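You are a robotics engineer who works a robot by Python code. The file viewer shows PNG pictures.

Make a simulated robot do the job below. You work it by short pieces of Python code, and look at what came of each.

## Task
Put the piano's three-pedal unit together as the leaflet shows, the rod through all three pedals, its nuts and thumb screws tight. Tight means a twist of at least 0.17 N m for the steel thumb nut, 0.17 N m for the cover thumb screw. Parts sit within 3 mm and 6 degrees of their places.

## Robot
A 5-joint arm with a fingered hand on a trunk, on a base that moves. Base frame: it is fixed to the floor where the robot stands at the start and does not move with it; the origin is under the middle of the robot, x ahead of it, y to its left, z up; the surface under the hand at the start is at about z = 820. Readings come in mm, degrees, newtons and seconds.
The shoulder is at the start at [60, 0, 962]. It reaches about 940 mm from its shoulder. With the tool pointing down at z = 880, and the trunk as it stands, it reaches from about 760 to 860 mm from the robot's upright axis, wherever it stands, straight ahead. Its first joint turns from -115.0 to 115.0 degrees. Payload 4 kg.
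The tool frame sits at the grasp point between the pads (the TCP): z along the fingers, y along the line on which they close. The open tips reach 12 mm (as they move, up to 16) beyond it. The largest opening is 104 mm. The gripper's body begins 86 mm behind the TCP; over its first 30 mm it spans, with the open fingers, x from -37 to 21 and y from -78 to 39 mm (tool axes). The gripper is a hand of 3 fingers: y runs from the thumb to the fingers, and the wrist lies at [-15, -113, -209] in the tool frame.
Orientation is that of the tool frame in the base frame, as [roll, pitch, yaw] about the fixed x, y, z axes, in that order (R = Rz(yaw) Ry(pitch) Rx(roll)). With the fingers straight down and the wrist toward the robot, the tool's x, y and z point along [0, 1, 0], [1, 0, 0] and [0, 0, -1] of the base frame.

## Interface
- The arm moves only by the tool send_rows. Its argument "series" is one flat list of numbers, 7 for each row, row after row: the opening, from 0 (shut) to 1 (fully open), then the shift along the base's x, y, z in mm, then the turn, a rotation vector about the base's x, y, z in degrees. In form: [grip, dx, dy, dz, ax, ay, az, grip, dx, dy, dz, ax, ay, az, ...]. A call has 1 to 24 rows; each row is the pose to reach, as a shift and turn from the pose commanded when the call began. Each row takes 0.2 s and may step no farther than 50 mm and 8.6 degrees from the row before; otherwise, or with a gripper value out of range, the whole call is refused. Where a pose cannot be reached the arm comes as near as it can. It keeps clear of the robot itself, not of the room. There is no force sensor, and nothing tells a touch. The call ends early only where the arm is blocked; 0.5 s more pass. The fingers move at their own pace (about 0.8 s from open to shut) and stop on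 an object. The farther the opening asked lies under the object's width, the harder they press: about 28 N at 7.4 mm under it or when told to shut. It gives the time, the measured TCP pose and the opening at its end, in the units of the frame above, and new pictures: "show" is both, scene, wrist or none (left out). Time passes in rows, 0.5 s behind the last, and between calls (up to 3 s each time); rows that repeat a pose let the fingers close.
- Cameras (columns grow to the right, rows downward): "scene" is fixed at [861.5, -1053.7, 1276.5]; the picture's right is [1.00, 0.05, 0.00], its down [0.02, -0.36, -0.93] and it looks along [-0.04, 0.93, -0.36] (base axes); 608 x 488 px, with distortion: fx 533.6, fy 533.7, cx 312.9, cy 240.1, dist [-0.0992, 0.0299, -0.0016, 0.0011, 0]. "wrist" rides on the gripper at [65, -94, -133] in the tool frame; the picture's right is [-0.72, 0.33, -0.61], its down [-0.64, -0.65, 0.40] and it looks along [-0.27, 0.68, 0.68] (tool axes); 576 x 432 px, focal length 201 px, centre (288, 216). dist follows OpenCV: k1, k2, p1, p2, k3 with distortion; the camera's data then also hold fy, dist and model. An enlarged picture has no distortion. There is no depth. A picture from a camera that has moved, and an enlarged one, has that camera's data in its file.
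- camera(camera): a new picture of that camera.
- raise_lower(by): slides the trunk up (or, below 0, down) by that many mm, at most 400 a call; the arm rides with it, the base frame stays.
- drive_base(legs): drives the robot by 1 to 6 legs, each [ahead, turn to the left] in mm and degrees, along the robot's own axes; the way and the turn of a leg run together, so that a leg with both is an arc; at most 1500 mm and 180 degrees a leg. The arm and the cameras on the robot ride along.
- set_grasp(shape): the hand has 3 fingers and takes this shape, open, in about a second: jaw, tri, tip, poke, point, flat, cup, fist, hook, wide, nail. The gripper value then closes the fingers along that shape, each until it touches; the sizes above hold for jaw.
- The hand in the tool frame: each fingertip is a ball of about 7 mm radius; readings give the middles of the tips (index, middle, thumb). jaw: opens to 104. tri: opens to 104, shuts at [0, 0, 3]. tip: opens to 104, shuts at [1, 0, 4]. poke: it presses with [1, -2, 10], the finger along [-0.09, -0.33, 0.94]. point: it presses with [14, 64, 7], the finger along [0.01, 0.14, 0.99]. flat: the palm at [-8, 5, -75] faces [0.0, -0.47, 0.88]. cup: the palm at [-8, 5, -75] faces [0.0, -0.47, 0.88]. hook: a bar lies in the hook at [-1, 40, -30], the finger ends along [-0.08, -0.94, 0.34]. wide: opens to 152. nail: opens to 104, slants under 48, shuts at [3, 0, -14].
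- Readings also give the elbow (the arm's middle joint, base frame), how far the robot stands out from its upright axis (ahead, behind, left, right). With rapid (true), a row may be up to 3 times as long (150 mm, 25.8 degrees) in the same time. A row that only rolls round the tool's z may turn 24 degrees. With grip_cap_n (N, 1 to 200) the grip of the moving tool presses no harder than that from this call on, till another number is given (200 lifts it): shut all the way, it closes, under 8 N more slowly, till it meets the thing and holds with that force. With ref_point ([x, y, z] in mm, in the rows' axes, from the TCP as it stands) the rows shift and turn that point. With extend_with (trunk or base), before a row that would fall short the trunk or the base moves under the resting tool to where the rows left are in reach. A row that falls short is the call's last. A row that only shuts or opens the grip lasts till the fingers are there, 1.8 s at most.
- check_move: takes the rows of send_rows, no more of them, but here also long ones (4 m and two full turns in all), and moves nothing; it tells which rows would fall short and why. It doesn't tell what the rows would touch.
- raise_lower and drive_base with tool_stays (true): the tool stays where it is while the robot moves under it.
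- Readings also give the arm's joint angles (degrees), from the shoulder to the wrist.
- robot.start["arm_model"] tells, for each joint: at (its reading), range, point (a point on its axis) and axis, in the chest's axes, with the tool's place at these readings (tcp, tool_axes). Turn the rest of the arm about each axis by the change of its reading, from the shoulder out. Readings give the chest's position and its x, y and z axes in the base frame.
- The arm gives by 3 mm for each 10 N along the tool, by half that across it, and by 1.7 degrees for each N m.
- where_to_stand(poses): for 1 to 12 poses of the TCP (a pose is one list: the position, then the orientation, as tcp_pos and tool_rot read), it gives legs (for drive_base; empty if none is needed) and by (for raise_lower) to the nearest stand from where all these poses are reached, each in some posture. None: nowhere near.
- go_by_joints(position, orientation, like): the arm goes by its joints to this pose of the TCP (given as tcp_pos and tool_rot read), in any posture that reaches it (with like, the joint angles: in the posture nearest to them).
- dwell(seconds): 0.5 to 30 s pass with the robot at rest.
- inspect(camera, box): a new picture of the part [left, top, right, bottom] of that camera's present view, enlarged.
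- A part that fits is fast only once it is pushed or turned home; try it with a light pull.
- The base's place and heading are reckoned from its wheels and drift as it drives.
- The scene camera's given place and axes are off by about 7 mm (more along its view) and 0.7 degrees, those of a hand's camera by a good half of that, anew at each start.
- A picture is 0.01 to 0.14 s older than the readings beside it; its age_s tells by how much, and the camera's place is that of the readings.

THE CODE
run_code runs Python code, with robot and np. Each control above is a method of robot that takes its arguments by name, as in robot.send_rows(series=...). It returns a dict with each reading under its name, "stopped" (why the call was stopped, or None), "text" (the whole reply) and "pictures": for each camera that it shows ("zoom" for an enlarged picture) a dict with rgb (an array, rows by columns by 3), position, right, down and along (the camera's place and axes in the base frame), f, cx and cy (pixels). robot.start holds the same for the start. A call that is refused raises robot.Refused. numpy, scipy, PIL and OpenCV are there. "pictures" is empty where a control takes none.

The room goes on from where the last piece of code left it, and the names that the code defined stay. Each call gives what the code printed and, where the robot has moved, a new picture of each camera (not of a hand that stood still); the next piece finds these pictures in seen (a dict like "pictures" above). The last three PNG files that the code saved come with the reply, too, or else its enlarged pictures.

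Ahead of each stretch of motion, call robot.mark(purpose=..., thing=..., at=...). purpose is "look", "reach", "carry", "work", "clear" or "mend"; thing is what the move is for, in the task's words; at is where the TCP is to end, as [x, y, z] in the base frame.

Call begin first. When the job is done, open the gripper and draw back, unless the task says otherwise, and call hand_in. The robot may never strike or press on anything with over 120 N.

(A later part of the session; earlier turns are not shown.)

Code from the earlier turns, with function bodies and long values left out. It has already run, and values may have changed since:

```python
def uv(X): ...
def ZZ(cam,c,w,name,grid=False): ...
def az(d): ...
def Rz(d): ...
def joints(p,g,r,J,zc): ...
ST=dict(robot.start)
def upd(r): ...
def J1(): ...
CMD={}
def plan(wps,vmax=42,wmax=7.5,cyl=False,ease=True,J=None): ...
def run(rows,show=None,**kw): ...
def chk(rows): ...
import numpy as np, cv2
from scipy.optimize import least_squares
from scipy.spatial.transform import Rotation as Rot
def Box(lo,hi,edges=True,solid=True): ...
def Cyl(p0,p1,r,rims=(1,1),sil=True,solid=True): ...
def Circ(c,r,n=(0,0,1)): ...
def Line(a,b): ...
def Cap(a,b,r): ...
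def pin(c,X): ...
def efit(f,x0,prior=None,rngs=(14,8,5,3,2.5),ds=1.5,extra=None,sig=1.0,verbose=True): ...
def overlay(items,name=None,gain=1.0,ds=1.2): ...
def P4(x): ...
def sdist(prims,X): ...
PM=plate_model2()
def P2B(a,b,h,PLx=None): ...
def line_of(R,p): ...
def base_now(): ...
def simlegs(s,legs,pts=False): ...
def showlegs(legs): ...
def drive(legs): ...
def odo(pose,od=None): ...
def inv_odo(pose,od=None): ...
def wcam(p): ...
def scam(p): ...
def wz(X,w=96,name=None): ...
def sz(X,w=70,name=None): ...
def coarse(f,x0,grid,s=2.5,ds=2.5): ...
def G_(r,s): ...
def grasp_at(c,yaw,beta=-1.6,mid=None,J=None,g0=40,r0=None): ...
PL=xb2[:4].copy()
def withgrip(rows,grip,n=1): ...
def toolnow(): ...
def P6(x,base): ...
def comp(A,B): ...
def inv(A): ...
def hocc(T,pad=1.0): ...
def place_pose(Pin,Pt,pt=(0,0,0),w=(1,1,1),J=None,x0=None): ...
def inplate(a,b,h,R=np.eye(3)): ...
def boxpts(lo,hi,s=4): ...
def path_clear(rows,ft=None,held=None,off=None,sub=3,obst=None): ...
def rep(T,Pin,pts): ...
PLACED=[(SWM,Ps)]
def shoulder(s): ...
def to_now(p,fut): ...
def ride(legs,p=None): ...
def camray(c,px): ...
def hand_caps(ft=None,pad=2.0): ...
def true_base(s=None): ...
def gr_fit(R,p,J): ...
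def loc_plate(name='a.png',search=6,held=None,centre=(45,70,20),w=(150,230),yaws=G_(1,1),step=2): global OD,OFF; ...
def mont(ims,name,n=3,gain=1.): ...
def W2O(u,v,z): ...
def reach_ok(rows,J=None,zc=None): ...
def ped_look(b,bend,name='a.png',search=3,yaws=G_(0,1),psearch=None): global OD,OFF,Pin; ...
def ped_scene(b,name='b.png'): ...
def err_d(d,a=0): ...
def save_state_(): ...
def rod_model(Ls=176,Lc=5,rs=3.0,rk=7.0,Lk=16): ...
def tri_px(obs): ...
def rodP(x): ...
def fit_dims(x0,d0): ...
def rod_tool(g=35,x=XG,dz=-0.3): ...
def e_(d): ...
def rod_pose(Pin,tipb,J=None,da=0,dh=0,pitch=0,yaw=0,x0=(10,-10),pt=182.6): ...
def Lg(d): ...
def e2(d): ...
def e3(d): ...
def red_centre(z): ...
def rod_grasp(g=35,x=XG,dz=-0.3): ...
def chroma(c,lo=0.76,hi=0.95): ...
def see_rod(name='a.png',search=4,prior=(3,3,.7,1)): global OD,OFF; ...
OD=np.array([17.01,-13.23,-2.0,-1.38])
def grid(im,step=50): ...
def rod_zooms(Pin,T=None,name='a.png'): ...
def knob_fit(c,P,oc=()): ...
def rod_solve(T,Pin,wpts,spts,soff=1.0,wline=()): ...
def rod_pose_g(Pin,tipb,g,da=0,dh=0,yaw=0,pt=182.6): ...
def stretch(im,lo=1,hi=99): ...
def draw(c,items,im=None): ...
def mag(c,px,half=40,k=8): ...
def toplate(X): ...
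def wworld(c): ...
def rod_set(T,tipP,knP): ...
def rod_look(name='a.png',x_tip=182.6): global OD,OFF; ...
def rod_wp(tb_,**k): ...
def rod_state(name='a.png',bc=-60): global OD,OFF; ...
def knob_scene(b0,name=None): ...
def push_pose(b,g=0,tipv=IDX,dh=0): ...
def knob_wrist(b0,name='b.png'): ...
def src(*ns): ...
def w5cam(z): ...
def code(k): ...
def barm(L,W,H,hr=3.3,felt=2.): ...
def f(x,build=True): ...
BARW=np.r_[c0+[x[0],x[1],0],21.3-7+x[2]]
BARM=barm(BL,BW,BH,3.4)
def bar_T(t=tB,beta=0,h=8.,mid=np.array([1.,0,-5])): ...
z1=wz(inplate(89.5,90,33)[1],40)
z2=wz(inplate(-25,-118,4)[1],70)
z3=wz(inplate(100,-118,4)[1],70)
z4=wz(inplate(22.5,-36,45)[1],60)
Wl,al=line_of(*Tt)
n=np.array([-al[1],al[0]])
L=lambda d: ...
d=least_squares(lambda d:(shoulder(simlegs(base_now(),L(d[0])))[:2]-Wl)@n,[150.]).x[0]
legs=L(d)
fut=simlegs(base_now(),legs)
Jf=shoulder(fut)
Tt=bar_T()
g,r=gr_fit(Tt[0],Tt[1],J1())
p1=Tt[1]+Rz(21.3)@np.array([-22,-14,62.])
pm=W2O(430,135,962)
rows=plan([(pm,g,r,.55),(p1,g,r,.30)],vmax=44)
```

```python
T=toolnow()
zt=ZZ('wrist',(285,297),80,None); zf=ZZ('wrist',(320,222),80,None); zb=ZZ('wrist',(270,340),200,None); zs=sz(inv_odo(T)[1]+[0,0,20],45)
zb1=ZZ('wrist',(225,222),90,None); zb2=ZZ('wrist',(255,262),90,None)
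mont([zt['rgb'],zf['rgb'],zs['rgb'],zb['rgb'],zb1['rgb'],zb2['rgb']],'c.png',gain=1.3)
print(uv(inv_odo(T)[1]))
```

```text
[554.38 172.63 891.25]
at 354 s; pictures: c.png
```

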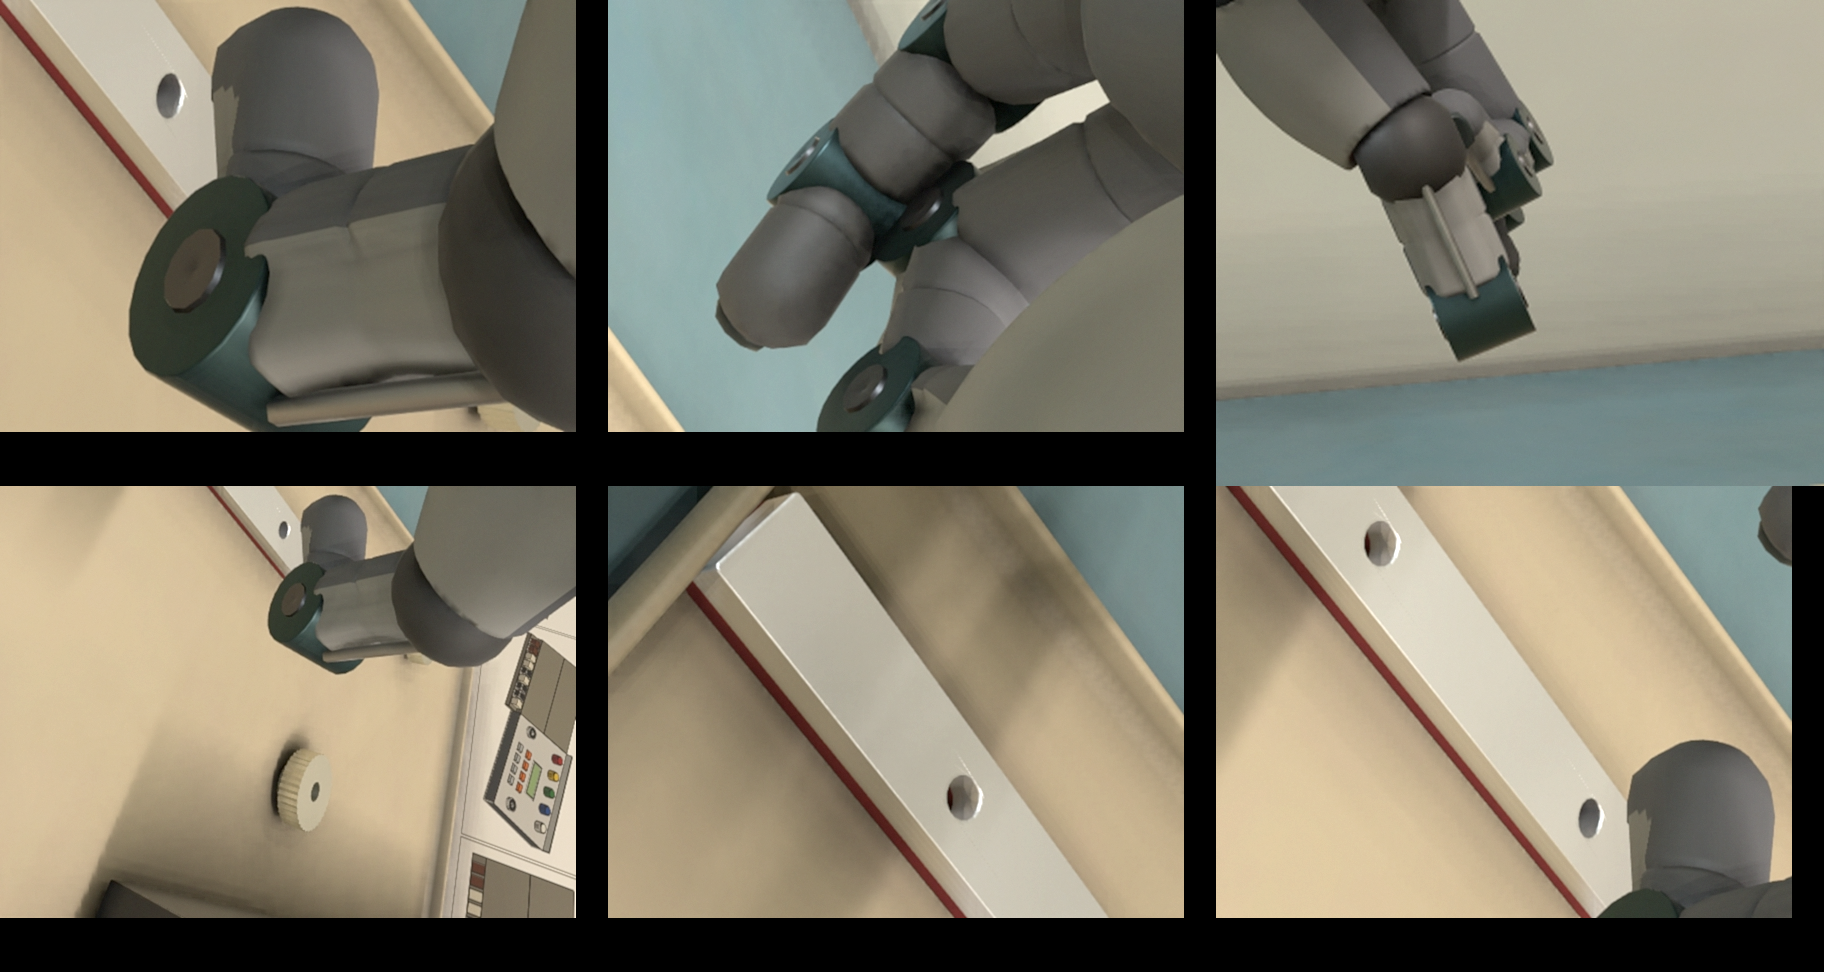

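```python
def intool(z,px,xp,T):
    c=wcam(z); o,d=camray(c,px); I_=inv(T); o=I_[0]@o+I_[1]; d=I_[0]@d; return o+d*(xp-o[0])/d[0]
for xp in (9,10,11,12): print(xp,'thumb IP',intool(zt,(195,270),xp,T),'rim',intool(zt,(135,345),xp,T),intool(zt,(245,180),xp,T),'index DIP',intool(zf,(194,157),xp,T))
ft=np.array(ST['fingertips'])
def projT(z,X): return pin(wcam(z),np.array([T[0]@np.array(X,float)+T[1]]))[0]
print(projT(zt,ft[2]),projT(zf,ft[0]))
# nail edge of the index
for xp in (0,2,4,6): print(xp,intool(zf,(128,337),xp,T),intool(zf,(110,312),xp,T),intool(zf,(150,348),xp,T))
def knuckle(c,r=10.5,w=9.5): return [Cyl(np.array(c)-[w,0,0],np.array(c)+[w,0,0],r)]
Bm=BARM+[Line([-88,-9,2.5],[88,-9,2.5])]
oc=[([Cap(ft[2],[1.3,-48,-22],8.5),Cap([1.3,-48,-22],[1.3,-48,-60],14)],T)]
f=lambda x:[(wcam(z),Bm,odo(P4(BARW),x),oc) for z in (zb1,zb2)]
x=coarse(f,OD,{0:G_(12,1.5),1:G_(12,1.5),3:G_(1.5,.75)},s=4); x=efit(f,x,prior=np.array([10,10,2,2]),rngs=(12,8,5,3,2.5)); print(x,x-OD); overlay(f(x),'a.png')
```

```text
9 thumb IP [  9.   -47.98 -23.62] rim [  9.   -53.78 -18.88] [  9.   -40.37 -25.95] index DIP [  9.    34.98 -22.  ]
10 thumb IP [ 10.   -48.73 -25.45] rim [ 10.   -54.42 -20.79] [ 10.   -41.25 -27.75] index DIP [ 10.    32.8  -23.86]
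11 thumb IP [ 11.   -49.48 -27.28] rim [ 11.   -55.07 -22.71] [ 11.   -42.14 -29.54] index DIP [ 11.    30.61 -25.72]
12 thumb IP [ 12.   -50.23 -29.12] rim [ 12.   -55.72 -24.63] [ 12.   -43.02 -31.34] index DIP [ 12.    28.43 -27.59]
[295.27  89.79] [164.58 285.87]
0 [ 0.   19.54 -6.68] [ 0.   27.13  0.33] [  0.    15.06 -12.7 ]
2 [  2.    16.22 -10.36] [ 2.   23.58 -3.56] [  2.    11.88 -16.2 ]
4 [  4.    12.91 -14.04] [ 4.   20.04 -7.45] [  4.     8.69 -19.71]
6 [  6.     9.59 -17.73] [  6.    16.49 -11.34] [  6.     5.51 -23.21]
fit [(235, 0.59), (301, 0.51)] sd [0.34 0.25 0.23 0.03]
[ 14.95 -15.93   0.22  -2.28] [-0.25 -3.88  1.5  -0.2 ]
at 354 s; pictures: a.png
```

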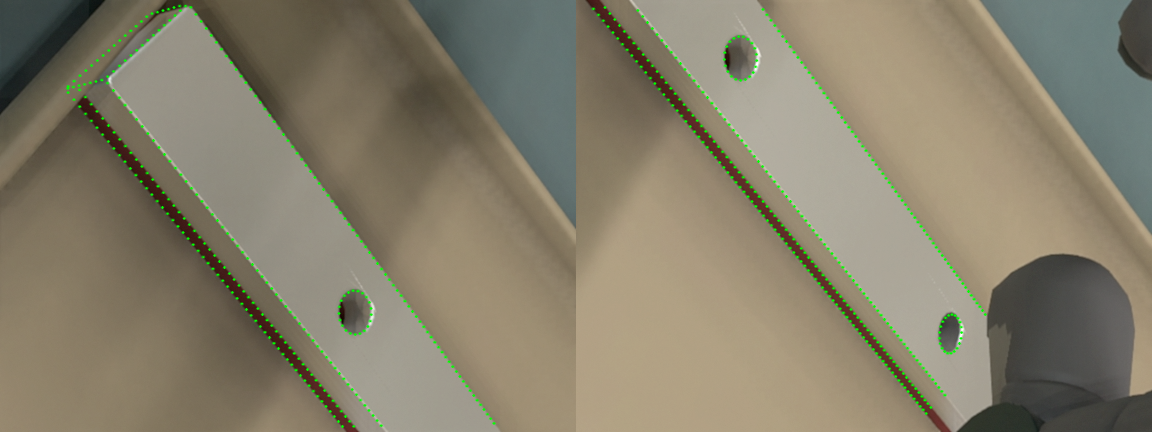

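```python
OD=x; OFF=CMD['p']-T[1]; print(OFF)
MIDN=np.array([1.7,-0.6,-14.4])
NZ1=dict(od=OD.copy(),T=T,z=[zb,ZZ('wrist',(275,370),50,None),ZZ('wrist',(315,325),40,None),ZZ('wrist',(250,395),96,None)])
def bar_grasp(h,beta=0):
    Bo=odo(P4(BARW)); p,g,r,R=grasp_at(Bo[1]+[0,0,h],az(Bo[0][:,1]),beta,MIDN,None,CMD['g'],CMD['r']); return p+OFF,g,r,R
p,g,r,R=bar_grasp(22); p2=bar_grasp(40)[0]+Rz(21.3)@np.array([-4,-3,0])
print(g,r,np.degrees(np.arcsin(R[2,0])),joints(bar_grasp(5)[0],g,r,J1(),892.1))
rows=plan([(p2,g,r,.27),(p,g,r,.26)],vmax=18); print(len(rows),chk(rows)); run(rows); print(ST['fingertips'],ST['width'])
def nailocc(T,pad=0.):
    i,m,t=np.array(ST['fingertips']); ip=t+[0,-23.5,-8.6]; dp=i+[0,14,-7.5]
    return ([Cap(t,ip,8.3+pad),Cap(ip,ip+[0,0,-.1],12+pad),Cap(ip,[2,-45+.4*(t[1]+24.4),-58],11+pad),Cap(i,dp,7.6+pad),Cap(dp,[5,37+.6*(i[1]-23),-46],10+pad)]+hand_caps(None,pad)[3:6]+hand_caps(None,pad)[8:],T)
def bar_loc(name='a.png',search=3):
    global OD,OFF
    T=toolnow(); Bo=odo(P4(BARW)); zs=[wz(Bo[1]+Bo[0]@np.array([-55.,0,8]),110),wz(Bo[1]+Bo[0]@np.array([0.,0,8]),110)]
    f=lambda x:[(wcam(z),Bm,odo(P4(BARW),x),[nailocc(T,1)]) for z in zs]
    x=coarse(f,OD,{0:G_(search,1),1:G_(search,1)},s=3); x=efit(f,x,prior=np.array([5,5,1.5,1]),rngs=(10,6,4,2.5)); print('OD',x,x-OD); OD=x; OFF=CMD['p']-T[1]; overlay(f(x),name)
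    I_=comp(inv(odo(P4(BARW))),T); print('OFF',OFF,'tips on bar',[I_[0]@np.array(ST['fingertips'][k])+I_[1] for k in (0,2)]); return T
T=bar_loc()
zs=sz(inv_odo(T)[1]+[0,0,5],45); mont([zs['rgb'],ZZ('wrist',(315,335),60,None)['rgb']],'b.png',gain=1.3)
```

```text
[ 2.32  0.   -0.41]
43.218217257658125 -36.68400576752763 -24.147543329107183 (np.float64(73.36052062034048), np.float64(57.932500441853), np.float64(42.27697889314943), np.float64(36.57230340733945), np.float64(674.1672195574263))
5 ['every row is in reach']
t 355.0 tcp [514.3 380.3 837.4] err [0.51 0.11 3.03] rot err [ 0.1  -0.03  0.08] w 27.3 q [34.7, 57.3, 0.0, 40.3, 0.0, 39.0, -36.7] chest [295.6, -437.7, 892.1]
[[1.9, 21.6, -13.2], [-8.7, -4.0, -48.3], [2.5, -20.3, -15.2]] 27.3
fit [(196, 0.39), (182, 0.37)] sd [0.49 0.35 0.19 0.05]
OD [ 14.65 -16.62   1.23  -2.23] [-0.3  -0.69  1.01  0.06]
OFF [ 1.2  -0.34 -1.88] tips on bar [array([ 2.52, 23.05, 21.28]), array([  1.04, -18.84,  22.84])]
at 355 s; pictures: scene, wrist, a.png, b.png
```

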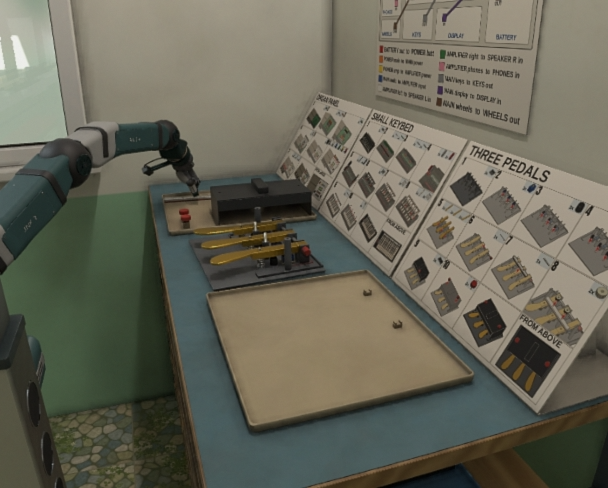

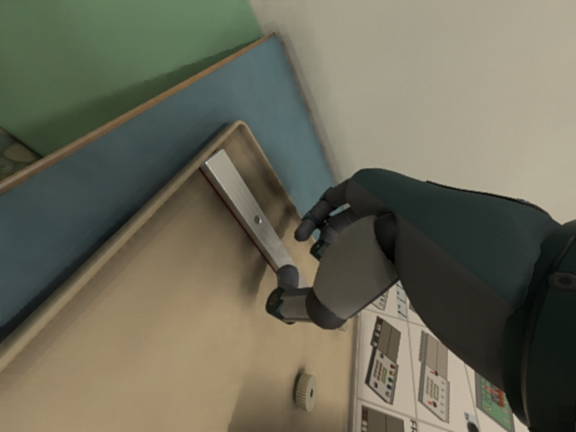

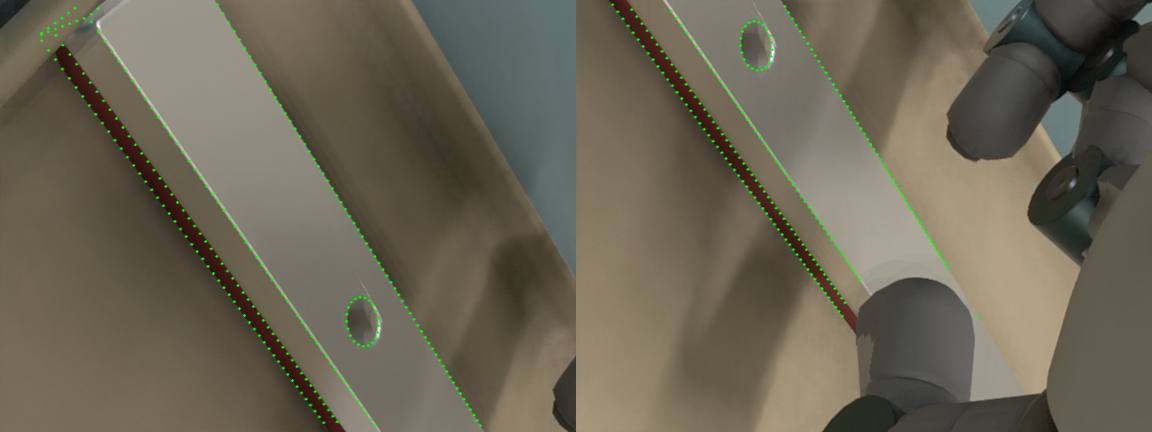

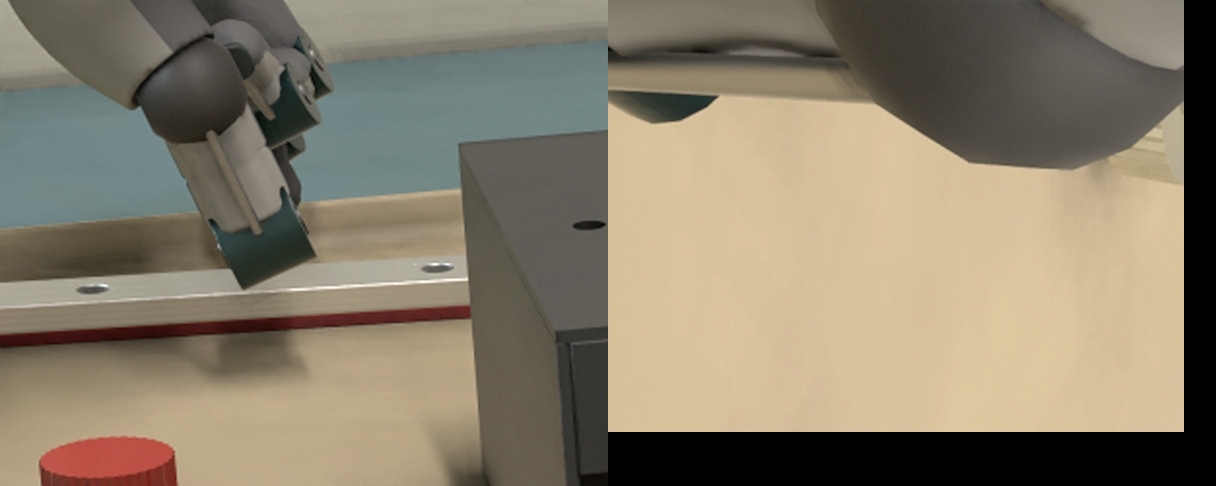

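```python
MIDN=np.array([2.0,0.0,-14.3])
p,g,r,R=bar_grasp(6.0); pm=bar_grasp(13)[0]
rows=plan([(pm,g,r,.26),(p,g,r,.26)],vmax=6); print(len(rows),chk(rows)); run(rows); print(ST['fingertips'],ST['width'])
T=bar_loc(search=2)
```

```text
4 ['every row is in reach']
t 356.2 tcp [511.3 378.6 819.8] err [-0.91  0.22  1.67] rot err [ 0.2  -0.05 -0.2 ] w 27.5 q [34.6, 56.9, 0.0, 43.7, 0.0, 35.9, -36.7] chest [295.6, -437.8, 892.1]
[[1.9, 20.8, -14.5], [-8.7, -4.0, -48.3], [2.5, -20.3, -15.2]] 27.5
fit [(187, 0.48), (152, 0.46)] sd [0.64 0.44 0.18 0.07]
OD [ 13.03 -18.26   1.08  -2.35] [-1.62 -1.65 -0.15 -0.13]
OFF [ 1.27  0.08 -1.62] tips on bar [array([ 0.5 , 21.33,  6.21]), array([ -0.37, -19.77,   6.4 ])]
at 356 s; pictures: scene, wrist, a.png
```

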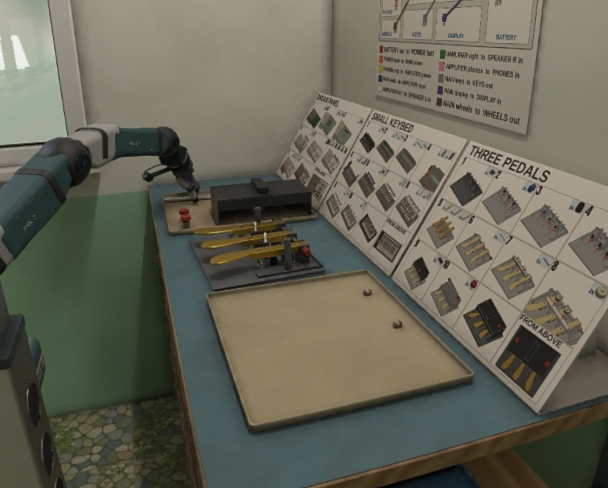

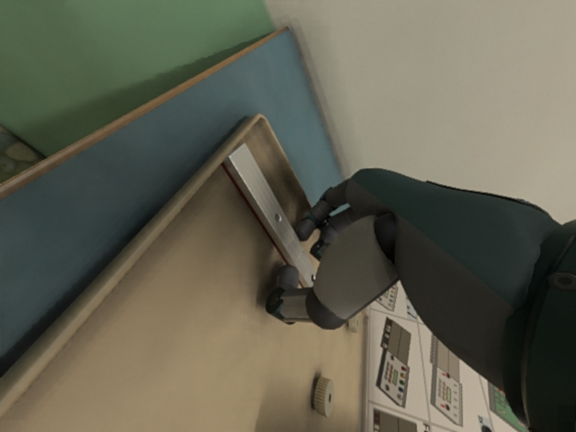

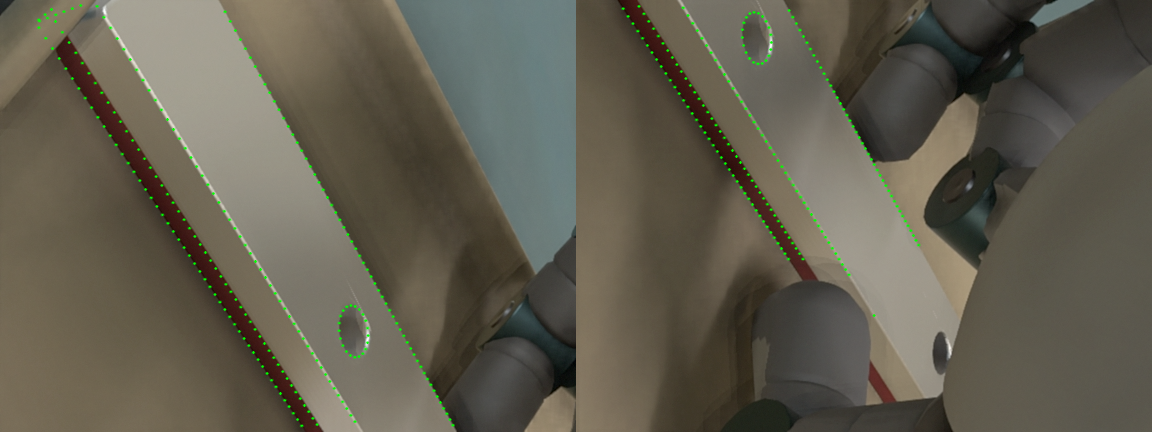

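```python
NZ2=dict(od=OD.copy(),T=T,z=[ZZ('wrist',(322,397),60,None),ZZ('wrist',(353,325),36,None)])
mont([z['rgb'] for z in NZ2['z']],'c.png',gain=1.3)
p=CMD['p']+[0,0,-2.0]
rows=plan([(p,CMD['g'],CMD['r'],.26)],vmax=6,ease=False); rows=withgrip(rows,0,1)
run(rows,grip_cap_n=8); print(ST['fingertips'],ST['width'])
T=bar_loc(search=2)
```

```text
t 357.4 tcp [513.  379.  819.8] err [0.79 0.62 3.67] rot err [ 0.29 -0.04 -0.16] w 16.1 q [34.6, 57.0, 0.0, 43.8, 0.0, 35.8, -36.6] chest [295.6, -437.9, 892.1]
[[2.8, 14.2, -14.1], [-9.4, -4.7, -48.8], [2.0, -15.9, -15.4]] 16.1
fit [(185, 0.41), (139, 0.38)] sd [0.69 0.48 0.19 0.07]
OD [ 13.32 -18.12   0.72  -2.32] [ 0.29  0.14 -0.36  0.04]
OFF [ 2.11 -1.35 -2.55] tips on bar [array([-0.59, 16.31,  4.75]), array([ -0.41, -13.8 ,   6.1 ])]
at 357 s; pictures: scene, wrist, c.png, a.png
```

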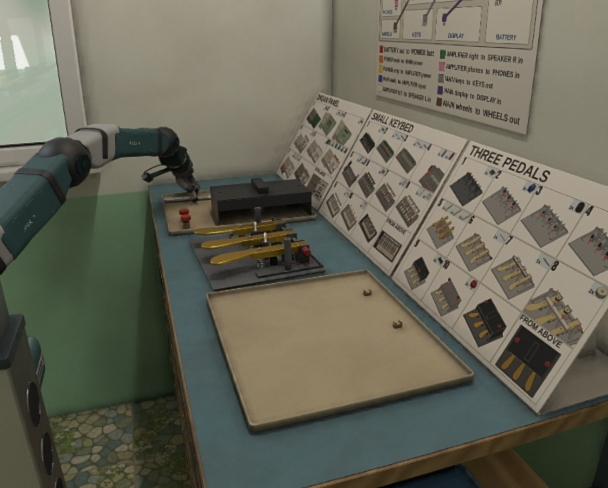

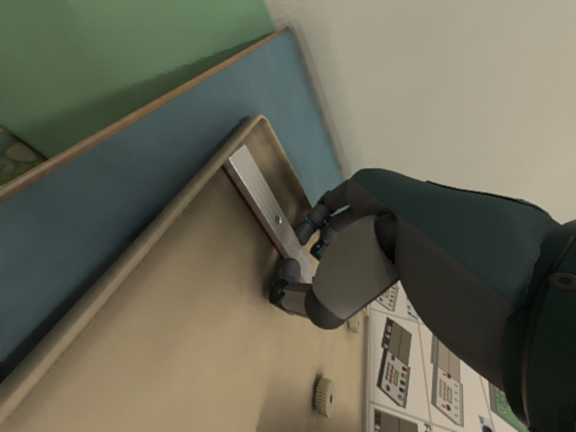

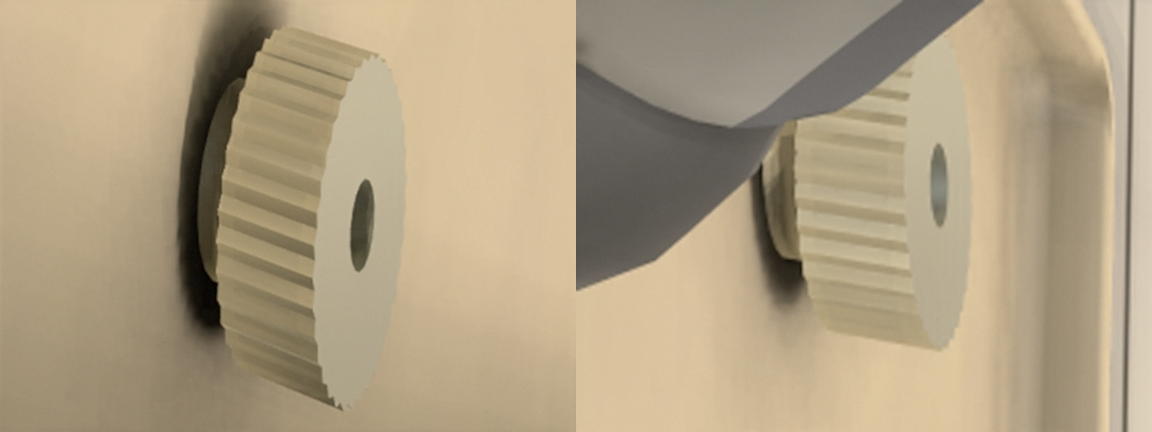

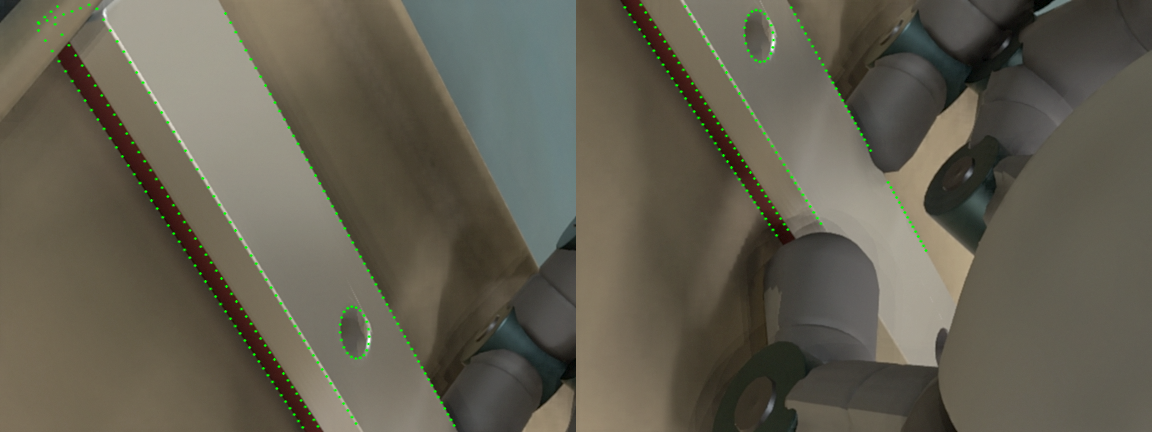

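```python
Pin=comp(inv(T),odo(P4(BARW))); Pin0=Pin
robot.mark(purpose='carry',thing='stop bar',at=[float(v) for v in inplate(22.5,0,40)[1]])
p=CMD['p']+Rz(21.3)@np.array([3,0,42.])
rows=plan([(p,CMD['g'],CMD['r'],0)],vmax=8); print(len(rows)); run(rows); print(ST['fingertips'],ST['width'])
def bar_hand(name='a.png',grid_=None):
    global Pin
    T=toolnow(); H=comp(T,Pin); zs=[wz(H[1]+H[0]@np.array([-60.,0,8]),130),wz(H[1]+H[0]@np.array([0.,0,8]),110)]
    f=lambda x:[(wcam(z),Bm,comp(T,P6(x,Pin)),[nailocc(T,1)]) for z in zs]
    x=coarse(f,np.zeros(6),grid_ or {4:G_(6,1),5:G_(3,1)},s=3); x=efit(f,x,prior=np.array([1,1,1,5,5,3]),rngs=(10,6,4,2.5)); print('in hand',x); overlay(f(x),name); Pin=P6(x,Pin)
    H=inv_odo(comp(T,Pin)); I_=inv(Pin); print('bar',uv(H[1]),Rot.from_matrix(H[0]).as_euler('xyz',degrees=True)-[0,0,21.3],'tips on bar',[I_[0]@np.array(ST['fingertips'][k])+I_[1] for k in (0,2)]); return T
T=bar_hand()
zs=sz(inv_odo(comp(T,Pin))[1],80); c=scam(zs); overlay([(c,Bm,inv_odo(comp(T,Pin)),[])],'b.png')
```

```text
7
t 359.1 tcp [515.6 378.4 859.4] err [ 0.6  -1.07  1.27] rot err [-0.07 -0.11 -0.06] w 13.8 q [34.8, 57.0, 0.0, 37.3, 0.0, 42.4, -36.9] chest [295.7, -437.7, 892.1]
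[[2.8, 14.2, -14.1], [-9.4, -3.0, -55.2], [2.2, -16.1, -14.7]] 13.8
fit [(196, 0.32), (133, 0.37)] sd [0.19 0.25 0.21 0.23 0.34 0.41]
in hand [-0.53 -1.35 -0.2  -1.52  0.63 -1.39]
bar [578.83 184.21 865.67] [-1.81  0.42 -8.5 ] tips on bar [array([-0.54, 17.51,  5.41]), array([  0.47, -12.78,   5.24])]
at 359 s; pictures: scene, wrist, a.png, b.png
```

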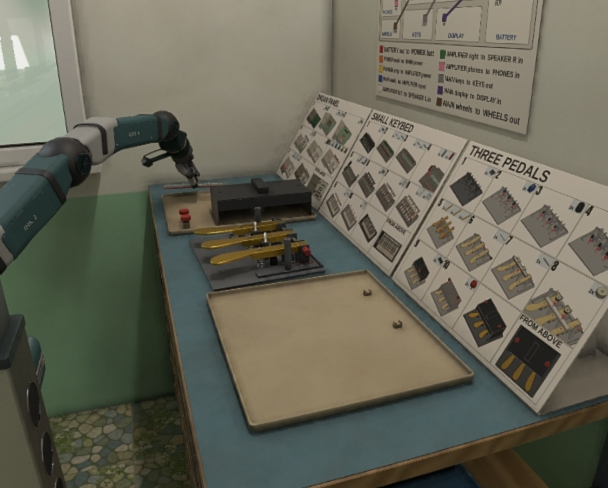

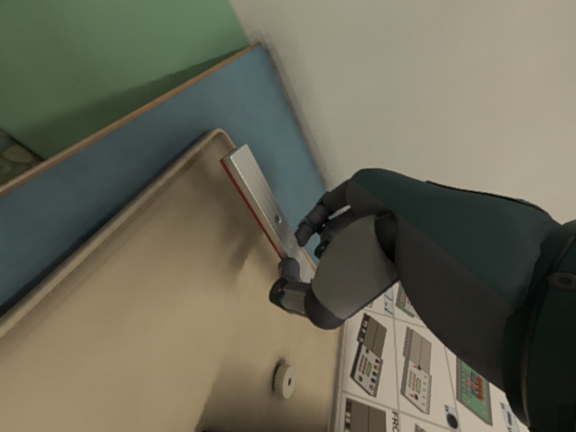

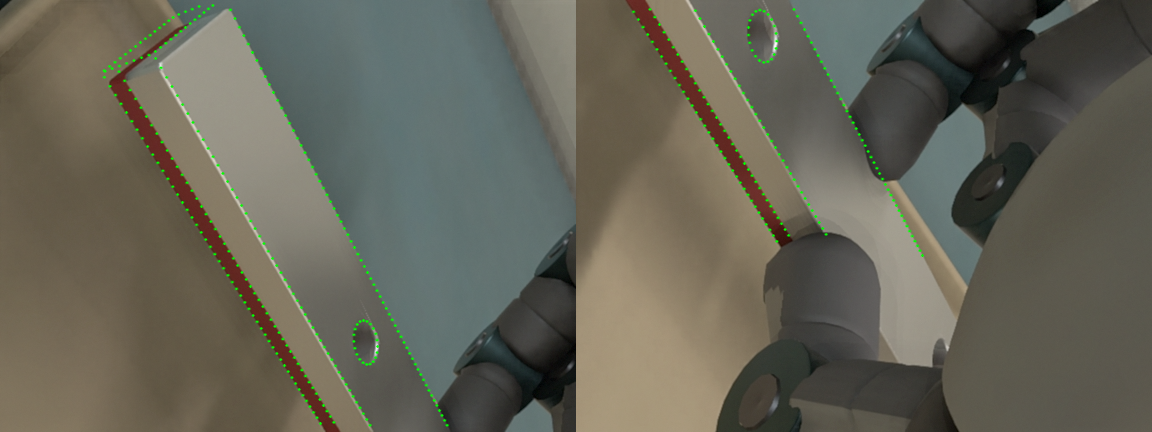

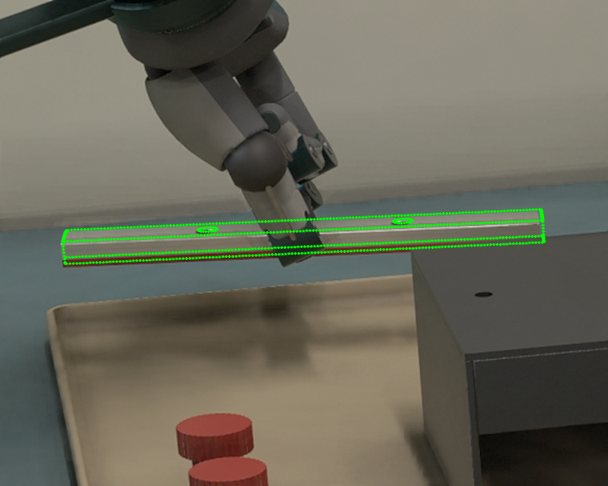

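```python
def bar_seat(h=37.45): return inplate(22.5,0,h,Rz(-90))
Tt=comp(bar_seat(),inv(Pin)); Wl,al=line_of(*Tt); n=np.array([-al[1],al[0]])
L=lambda d:[[d,6],[70,-27]]
d=least_squares(lambda d:(shoulder(simlegs(base_now(),L(d[0])))[:2]-Wl)@n,[350.]).x[0]; legs=L(d); showlegs(legs); fut=simlegs(base_now(),legs); print(true_base(fut),true_base())
Jf=shoulder(fut); pp=place_pose(Pin,bar_seat(),J=Jf); print(pp[0],pp[1:3],pp[4],joints(pp[0],pp[1],pp[2],Jf,892.), fut[2])
ph=pp[0]+[0,0,62]; pn=to_now(ph,fut); print(uv(pn)); ride(legs,pn)
J=J1()
def polar(azd,rad,z): return np.r_[J[:2]+rad*np.array([np.cos(np.radians(azd+21.3)),np.sin(np.radians(azd+21.3))]),z]
print(az(CMD['p']-J)-21.3,np.linalg.norm((CMD['p']-J)[:2]),az(pn-J)-21.3,np.linalg.norm((pn-J)[:2]))
g,r=CMD['g'],CMD['r']
rows=plan([(polar(52,760,915),g,r,0),(polar(40,690,955),g,r,0),(polar(15,620,955),g,r,0),(pn,g,r,0)],vmax=36,cyl=True); print(len(rows),reach_ok(rows),chk(rows))
BP=boxpts([-88,-9,0],[88,9,8.5],6)
for q in rows:
    H=inv_odo(comp((q[2],q[1]),Pin)); X=np.array([uv(x) for x in BP@H[0].T+H[1]]); print(uv(H[1]).round(),round(sdist([Box([600,-85,820],[860,80,920])],X).min()),end='; ')
```

```text
legs [[373.5, 6.0], [70.0, -27.0]] centre [131.37 -73.73] heading 65.7 shoulder [156.05 -19.04] gaps (9, 195)
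[111.42 -73.26  68.03] [ 114.4  -514.99   89.03]
[732.1  -19.59 859.6 ] (np.float64(45.15243172008744), np.float64(-36.28915828091923)) [ 0. -0. -0.] (np.float64(-4.914746456968326), np.float64(14.791246686441497), np.float64(107.60703537070678), np.float64(12.449286222764286), np.float64(470.2464953752145)) 87.01097286651068
[ 699.42 -516.89  921.6 ]
tcp rides u 687.0 704.0 v -495.0 -93.0 z 922.0
51.32385360359038 796.456874348548 -6.065703383924612 582.7344170914986
wrist dist 503 678 q2 [12, 54] q4max 100 q6 [25, 43]
23 True ['every row is in reach']
[570. 180. 879.] 79; [556. 168. 909.] 67; [549. 144. 932.] 44; [561. 114. 944.] 25; [577.  84. 952.] 31; [594.  54. 958.] 36; [610.  24. 961.] 40; [624.  -8. 961.] 40; [638. -40. 961.] 40; [650. -73. 961.] 40; [ 662. -106.  961.] 41; [ 672. -139.  961.] 42; [ 682. -172.  961.] 51; [ 689. -206.  961.] 72; [ 695. -241.  961.] 99; [ 700. -275.  961.] 128; [ 702. -310.  959.] 158; [ 703. -344.  956.] 188; [ 703. -379.  950.] 219; [ 701. -413.  944.] 250; [ 697. -447.  937.] 281; [ 693. -474.  931.] 306; [ 690. -487.  928.] 318;
at 359 s; pictures: scene, wrist
```

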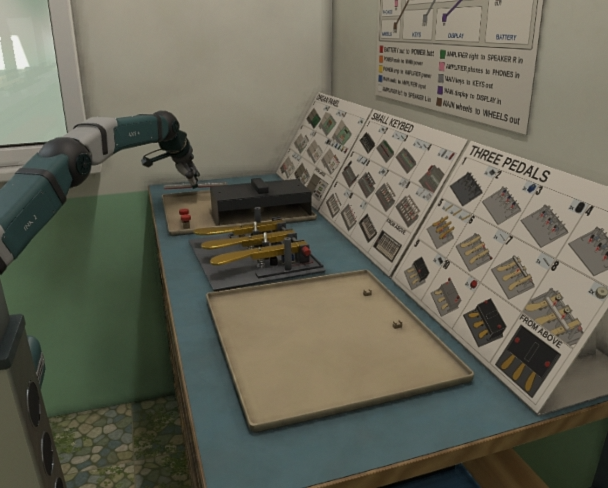

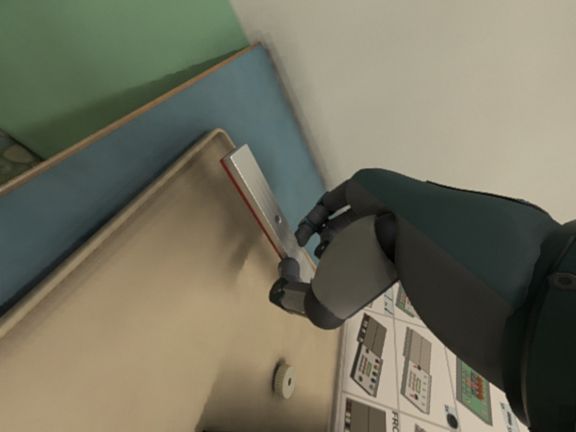

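```python
pn=to_now(pp[0]+[0,0,82],fut); g,r=pp[1],pp[2]
rows=plan([(polar(52,760,915),CMD['g'],CMD['r'],0),(polar(40,690,955),g,r,0),(polar(15,620,955),g,r,0),(pn,g,r,0)],vmax=36,cyl=True); print(len(rows),chk(rows))
run(rows); print(ST['fingertips'])
T=bar_hand()
```

```text
23 ['every row is in reach']
t 364.2 tcp [ 840.9 -227.5  942.2] err [1.5  0.02 0.6 ] rot err [ 0.12 -0.11 -0.09] w 13.6 q [91.9, 10.2, 0.0, 99.6, 0.0, 25.0, -36.1] chest [295.6, -437.7, 892.1]
[[2.8, 14.2, -14.1], [-9.4, -3.0, -55.2], [2.2, -16.1, -14.7]]
fit [(191, 0.26), (136, 0.3)] sd [0.2  0.27 0.21 0.24 0.35 0.42]
in hand [ 0.04 -0.01 -0.2   0.52  0.54 -0.26]
bar [ 690.67 -486.44  946.51] [  0.59   0.63 -66.39] tips on bar [array([-0.71, 17.57,  5.45]), array([  0.44, -12.72,   5.56])]
at 364 s; pictures: scene, wrist, a.png
```

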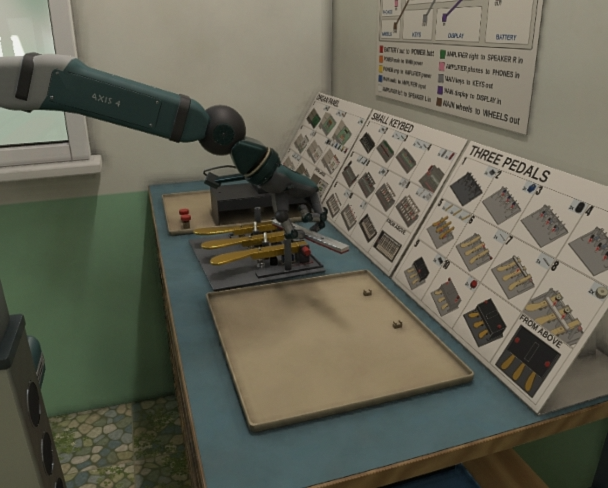

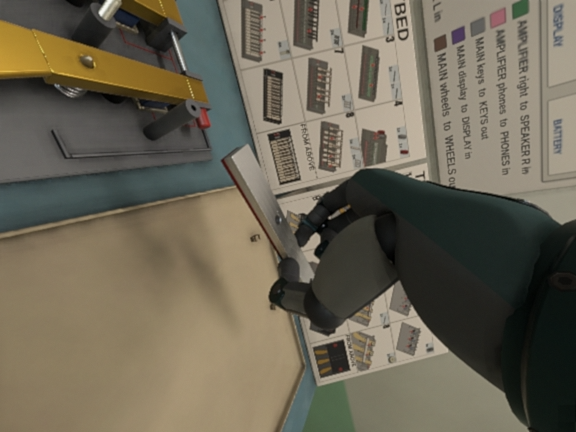

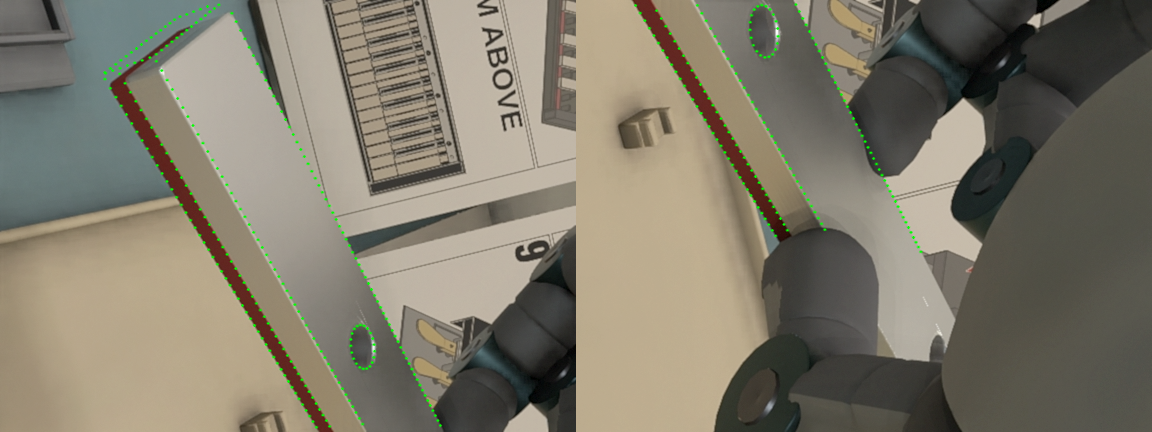

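```python
hand_caps0=hand_caps
def hand_caps(ft=None,pad=2.0):
    ft=np.array(ST['fingertips'] if ft is None else ft); C=hand_caps0(ft,pad)
    if ft[2][2]>-8: return C
    i,m,t=ft; ip=t+[0,-23.5,-8.6]; dp=i+[0,14,-7.5]; pp_=np.array([5,37+.6*(i[1]-23),-46]); mc=np.array([2,-45+.4*(t[1]+24.4),-58])
    return [Cap(i,dp,7.2+pad),Cap(dp,pp_,9+pad),Cap(pp_,[8,27,-80],9+pad)]+C[3:6]+[Cap(t,ip,7.7+pad),Cap(ip,mc,10.5+pad),Cap(mc+[0,0,-4],[4,-33,-95],14+pad)]+C[9:]
T=loc_plate('a.png',search=8,held=BARM,centre=(50,-80,20),w=(170,250))
Tt=comp(bar_seat(),inv(Pin)); Wl,al=line_of(*Tt); n=np.array([-al[1],al[0]])
d=least_squares(lambda d:(shoulder(simlegs(base_now(),L(d[0])))[:2]-Wl)@n,[350.]).x[0]; legs=L(d); showlegs(legs); print(true_base(simlegs(base_now(),legs)),true_base()); ride(legs)
```

```text
fit [(350, 0.34), (525, 0.38)] sd [0.14 0.12 0.16 0.05]
OD [ 18.04 -15.61  -0.99  -2.24] [ 4.73  2.51 -1.72  0.08]
OFF [-0.37 -0.93  0.83]
legs [[381.8, 6.0], [70.0, -27.0]] centre [131.32 -65.43] heading 65.7 shoulder [156.   -10.74] gaps (15, 187)
[106.22 -65.07  67.95] [ 108.88 -515.05   88.95]
tcp rides u 687.0 705.0 v -495.0 -85.0 z 942.0
at 364 s; pictures: a.png
```

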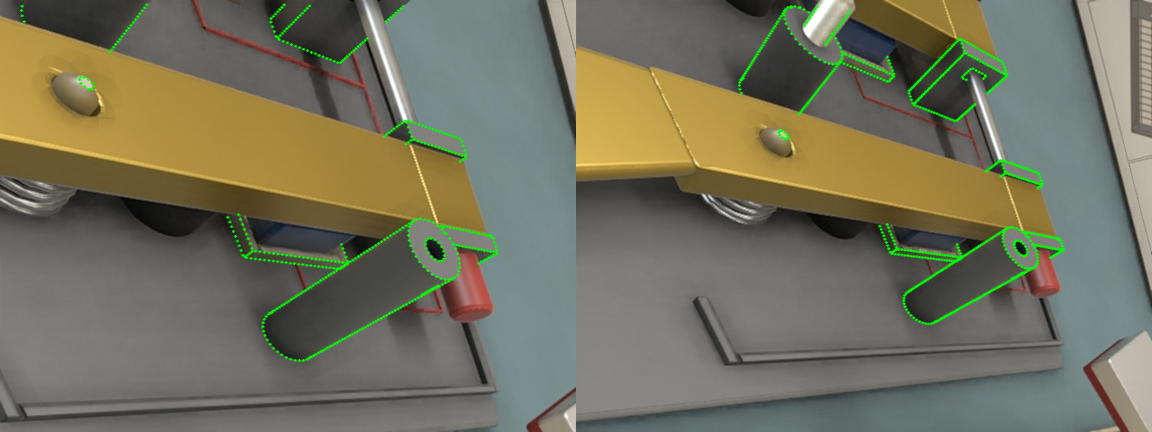

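```python
drive(legs); print(true_base(),ST['fingertips'])
T=bar_hand('b.png')
T=loc_plate('a.png',search=14,held=BARM,centre=(45,60,20),w=(190,260),yaws=G_(1.5,.75))
print(true_base()); rep(T,Pin,[(-36,0,0),(36,0,0)])
pp=place_pose(Pin,bar_seat(),w=(1,1,10)); print(pp[0],pp[1:3],pp[4])
```

```text
t 368.1 base [140.7 -17.4  87.5] shoulder [148.98 -12.43 892.39] heading 66.19526490513688 tcp [ 670.67 -274.04  941.8 ] w 13.6
[ 99.75 -67.21  68.43] [[2.8, 14.2, -14.1], [-9.4, -3.0, -55.2], [2.2, -16.1, -14.7]]
fit [(200, 0.36), (141, 0.37)] sd [0.18 0.28 0.22 0.26 0.33 0.39]
in hand [ 0.11  0.22 -0.04  0.56 -0.03  0.01]
bar [ 650.87 -243.9   949.32] [  1.15   0.65 -86.89] tips on bar [array([-0.82, 17.4 ,  5.32]), array([  0.33, -12.89,   5.73])]
fit [(803, 0.4), (930, 0.48)] sd [0.16 0.03 0.12 0.04]
OD [ 15.99 -18.13  -0.17  -2.2 ] [-2.05 -2.53  0.82  0.04]
OFF [-1.4  -1.25 -0.1 ]
[102.74 -65.14  68.39]
part in plate [array([ 18.01,  47.6 , 120.82]), array([ 18.16, -24.39, 120.01])] rpy [  1.15   0.65 -89.88]
[734.15 -19.64 858.91] (np.float64(44.430996694684815), np.float64(-37.11130264185269)) [0.17 0.33 0.  ]
at 368 s; pictures: scene, wrist, b.png, a.png
```

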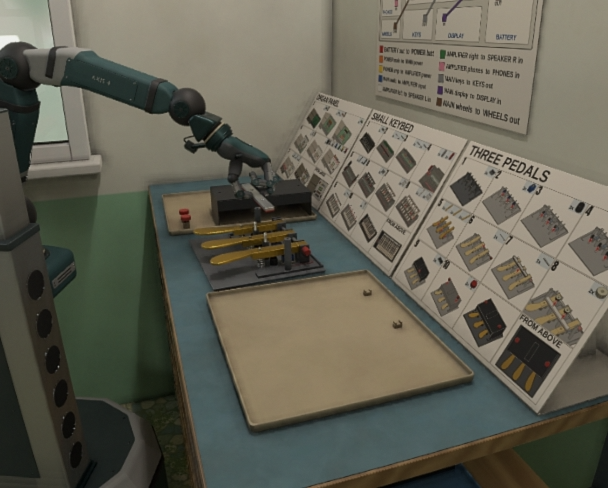

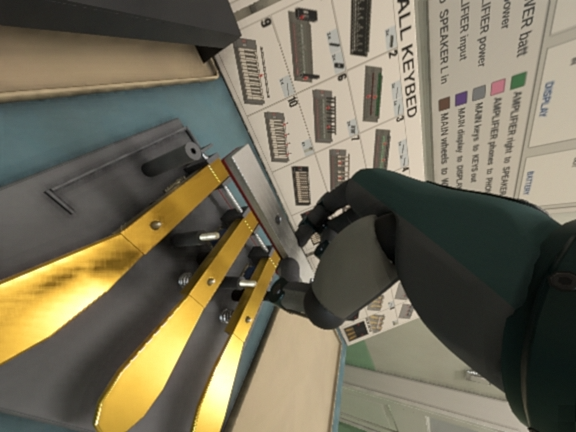

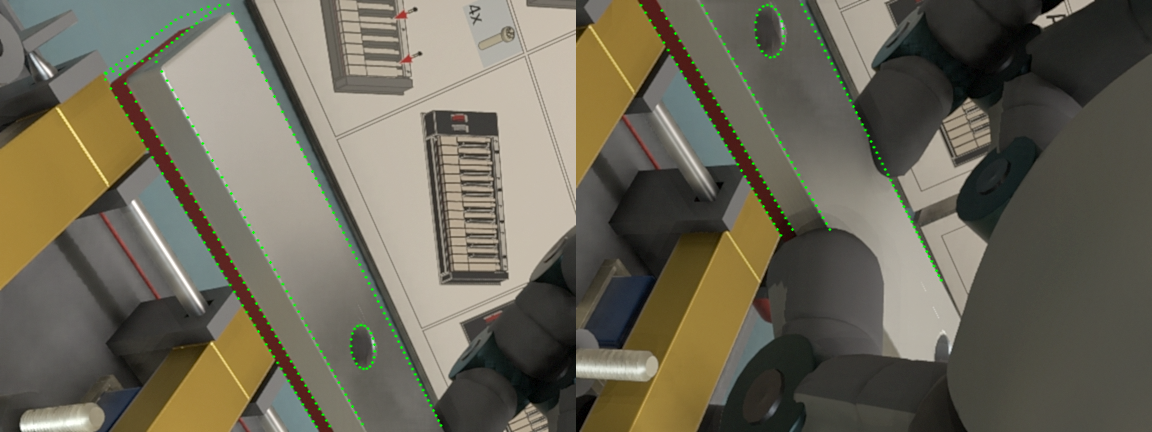

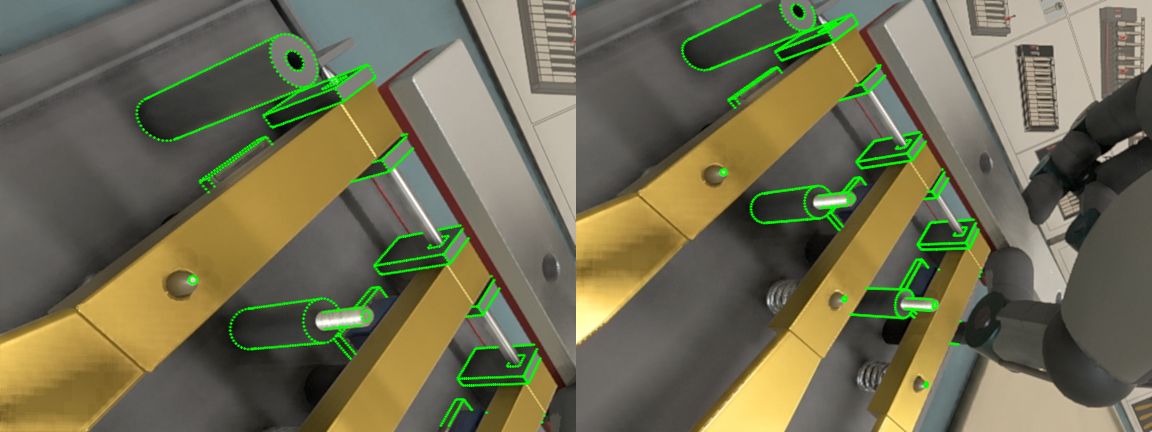

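```python
CZ1=dict(od=OD.copy(),T=T,z=[ZZ('wrist',(200,45),120,None),ZZ('wrist',(100,60),160,None),ZZ('wrist',(65,195),70,None),ZZ('wrist',(185,135),70,None)])
def bar_to(h,da=0,db=0):
    P=inplate(22.5+da,db,h,Rz(-90)); pp=place_pose(Pin,P,w=(1,1,10)); return pp[0]+OFF,pp[1],pp[2]
rows=plan([bar_to(80)+(0,),bar_to(61)+(0,)],vmax=16); print(len(rows),chk(rows),path_clear(rows,held=(Pin,BP))); run(rows)
Bm=[Box([-88,-9,2.5],[88,9,8.5]),Box([-87,-8.8,0],[87,8.8,2.5]),Circ([-36,0,8.5],3.4),Circ([36,0,8.5],3.4)]
def part_look(model,wpts,spt,sw,name='a.png',search=2,prior_in=(1,1,1,2,2,2),solid=None):
    global OD,OFF,Pin
    solid=solid or model
    T=toolnow(); zs=[wz(inplate(*q)[1],w) for q,w in wpts]
    zsc=sz(P2B(*spt),sw); cs_=scam(zsc)
    pl=lambda x:[(pm,odo(pp,x)) for pm,pp in PLACED]
    def f(x):
        od=x[:4]; Hh=comp(T,P6(x[4:10],Pin)); oc=[hocc(T,1.0),(solid,Hh)]
        ds_=cs_['R'][:,0]*x[10]+cs_['R'][:,1]*x[11]; sh=lambda P:(P[0],P[1]+ds_); Hs=sh(inv_odo(Hh,od)); hc=(hand_caps(None,1.5),sh(inv_odo(T,od)))
        return [(wcam(z),PM,odo(P4(PL),od),oc+pl(od)) for z in zs]+[(wcam(z),model,Hh,[hocc(T,1),(PM,odo(P4(PL),od))]) for z in zs]+[(cs_,PM,sh(P4(PL)),[hc,(solid,Hs)]+PLACED),(cs_,model,Hs,[hc,(PM,sh(P4(PL)))]+PLACED)]
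    x=np.r_[OD,np.zeros(8)]
    if search: x=coarse(lambda x:f(x)[:len(zs)],x,{0:G_(search,1),1:G_(search,1),2:G_(1,1)},s=2.5)
    x=efit(f,x,prior=np.r_[5,5,2,1,prior_in,1,1],rngs=(8,5,3,2.5)); print('OD',x[:4],x[:4]-OD,'in hand',x[4:10],'scene',x[10:])
    overlay(f(x),name); OD=x[:4]; Pin=P6(x[4:10],Pin); OFF=CMD['p']-T[1]; print('OFF',OFF); return T
T=part_look(Bm,[((25,55,55),130),((22,0,55),120)],(22.5,0,55),50); rep(T,Pin,[(-36,0,0),(36,0,0)])
```

```text
6 ['every row is in reach'] 62/c0/52 53/c6/40 45/c6/29 33/c30/19 22/c30/9 17/c30/4
t 369.7 tcp [732.2 -20.3 882.1] err [-0.55  0.59 -0.26] rot err [-0.04 -0.2   0.05] w 13.6 q [92.8, 14.8, 0.0, 103.2, 0.0, 17.3, -37.2] chest [140.7, -17.6, 892.4]
fit [(322, 0.5), (232, 0.49), (262, 0.68), (174, 0.74), (238, 0.68), (422, 0.57)] sd [0.16 0.04 0.08 0.04 0.1  0.13 0.1  0.2  0.09 0.09 0.04 0.04]
OD [ 14.4  -18.75  -2.04  -2.17] [-1.59 -0.62 -1.86  0.03] in hand [ 0.01  1.36 -1.03  1.32  0.18  0.26] scene [-0.13 -0.19]
OFF [ 0.58 -1.21  1.67]
part in plate [array([23.6 , 36.67, 60.32]), array([ 23.91, -35.32,  59.77])] rpy [  1.76   0.44 -89.75]
at 370 s; pictures: scene, wrist, a.png
```

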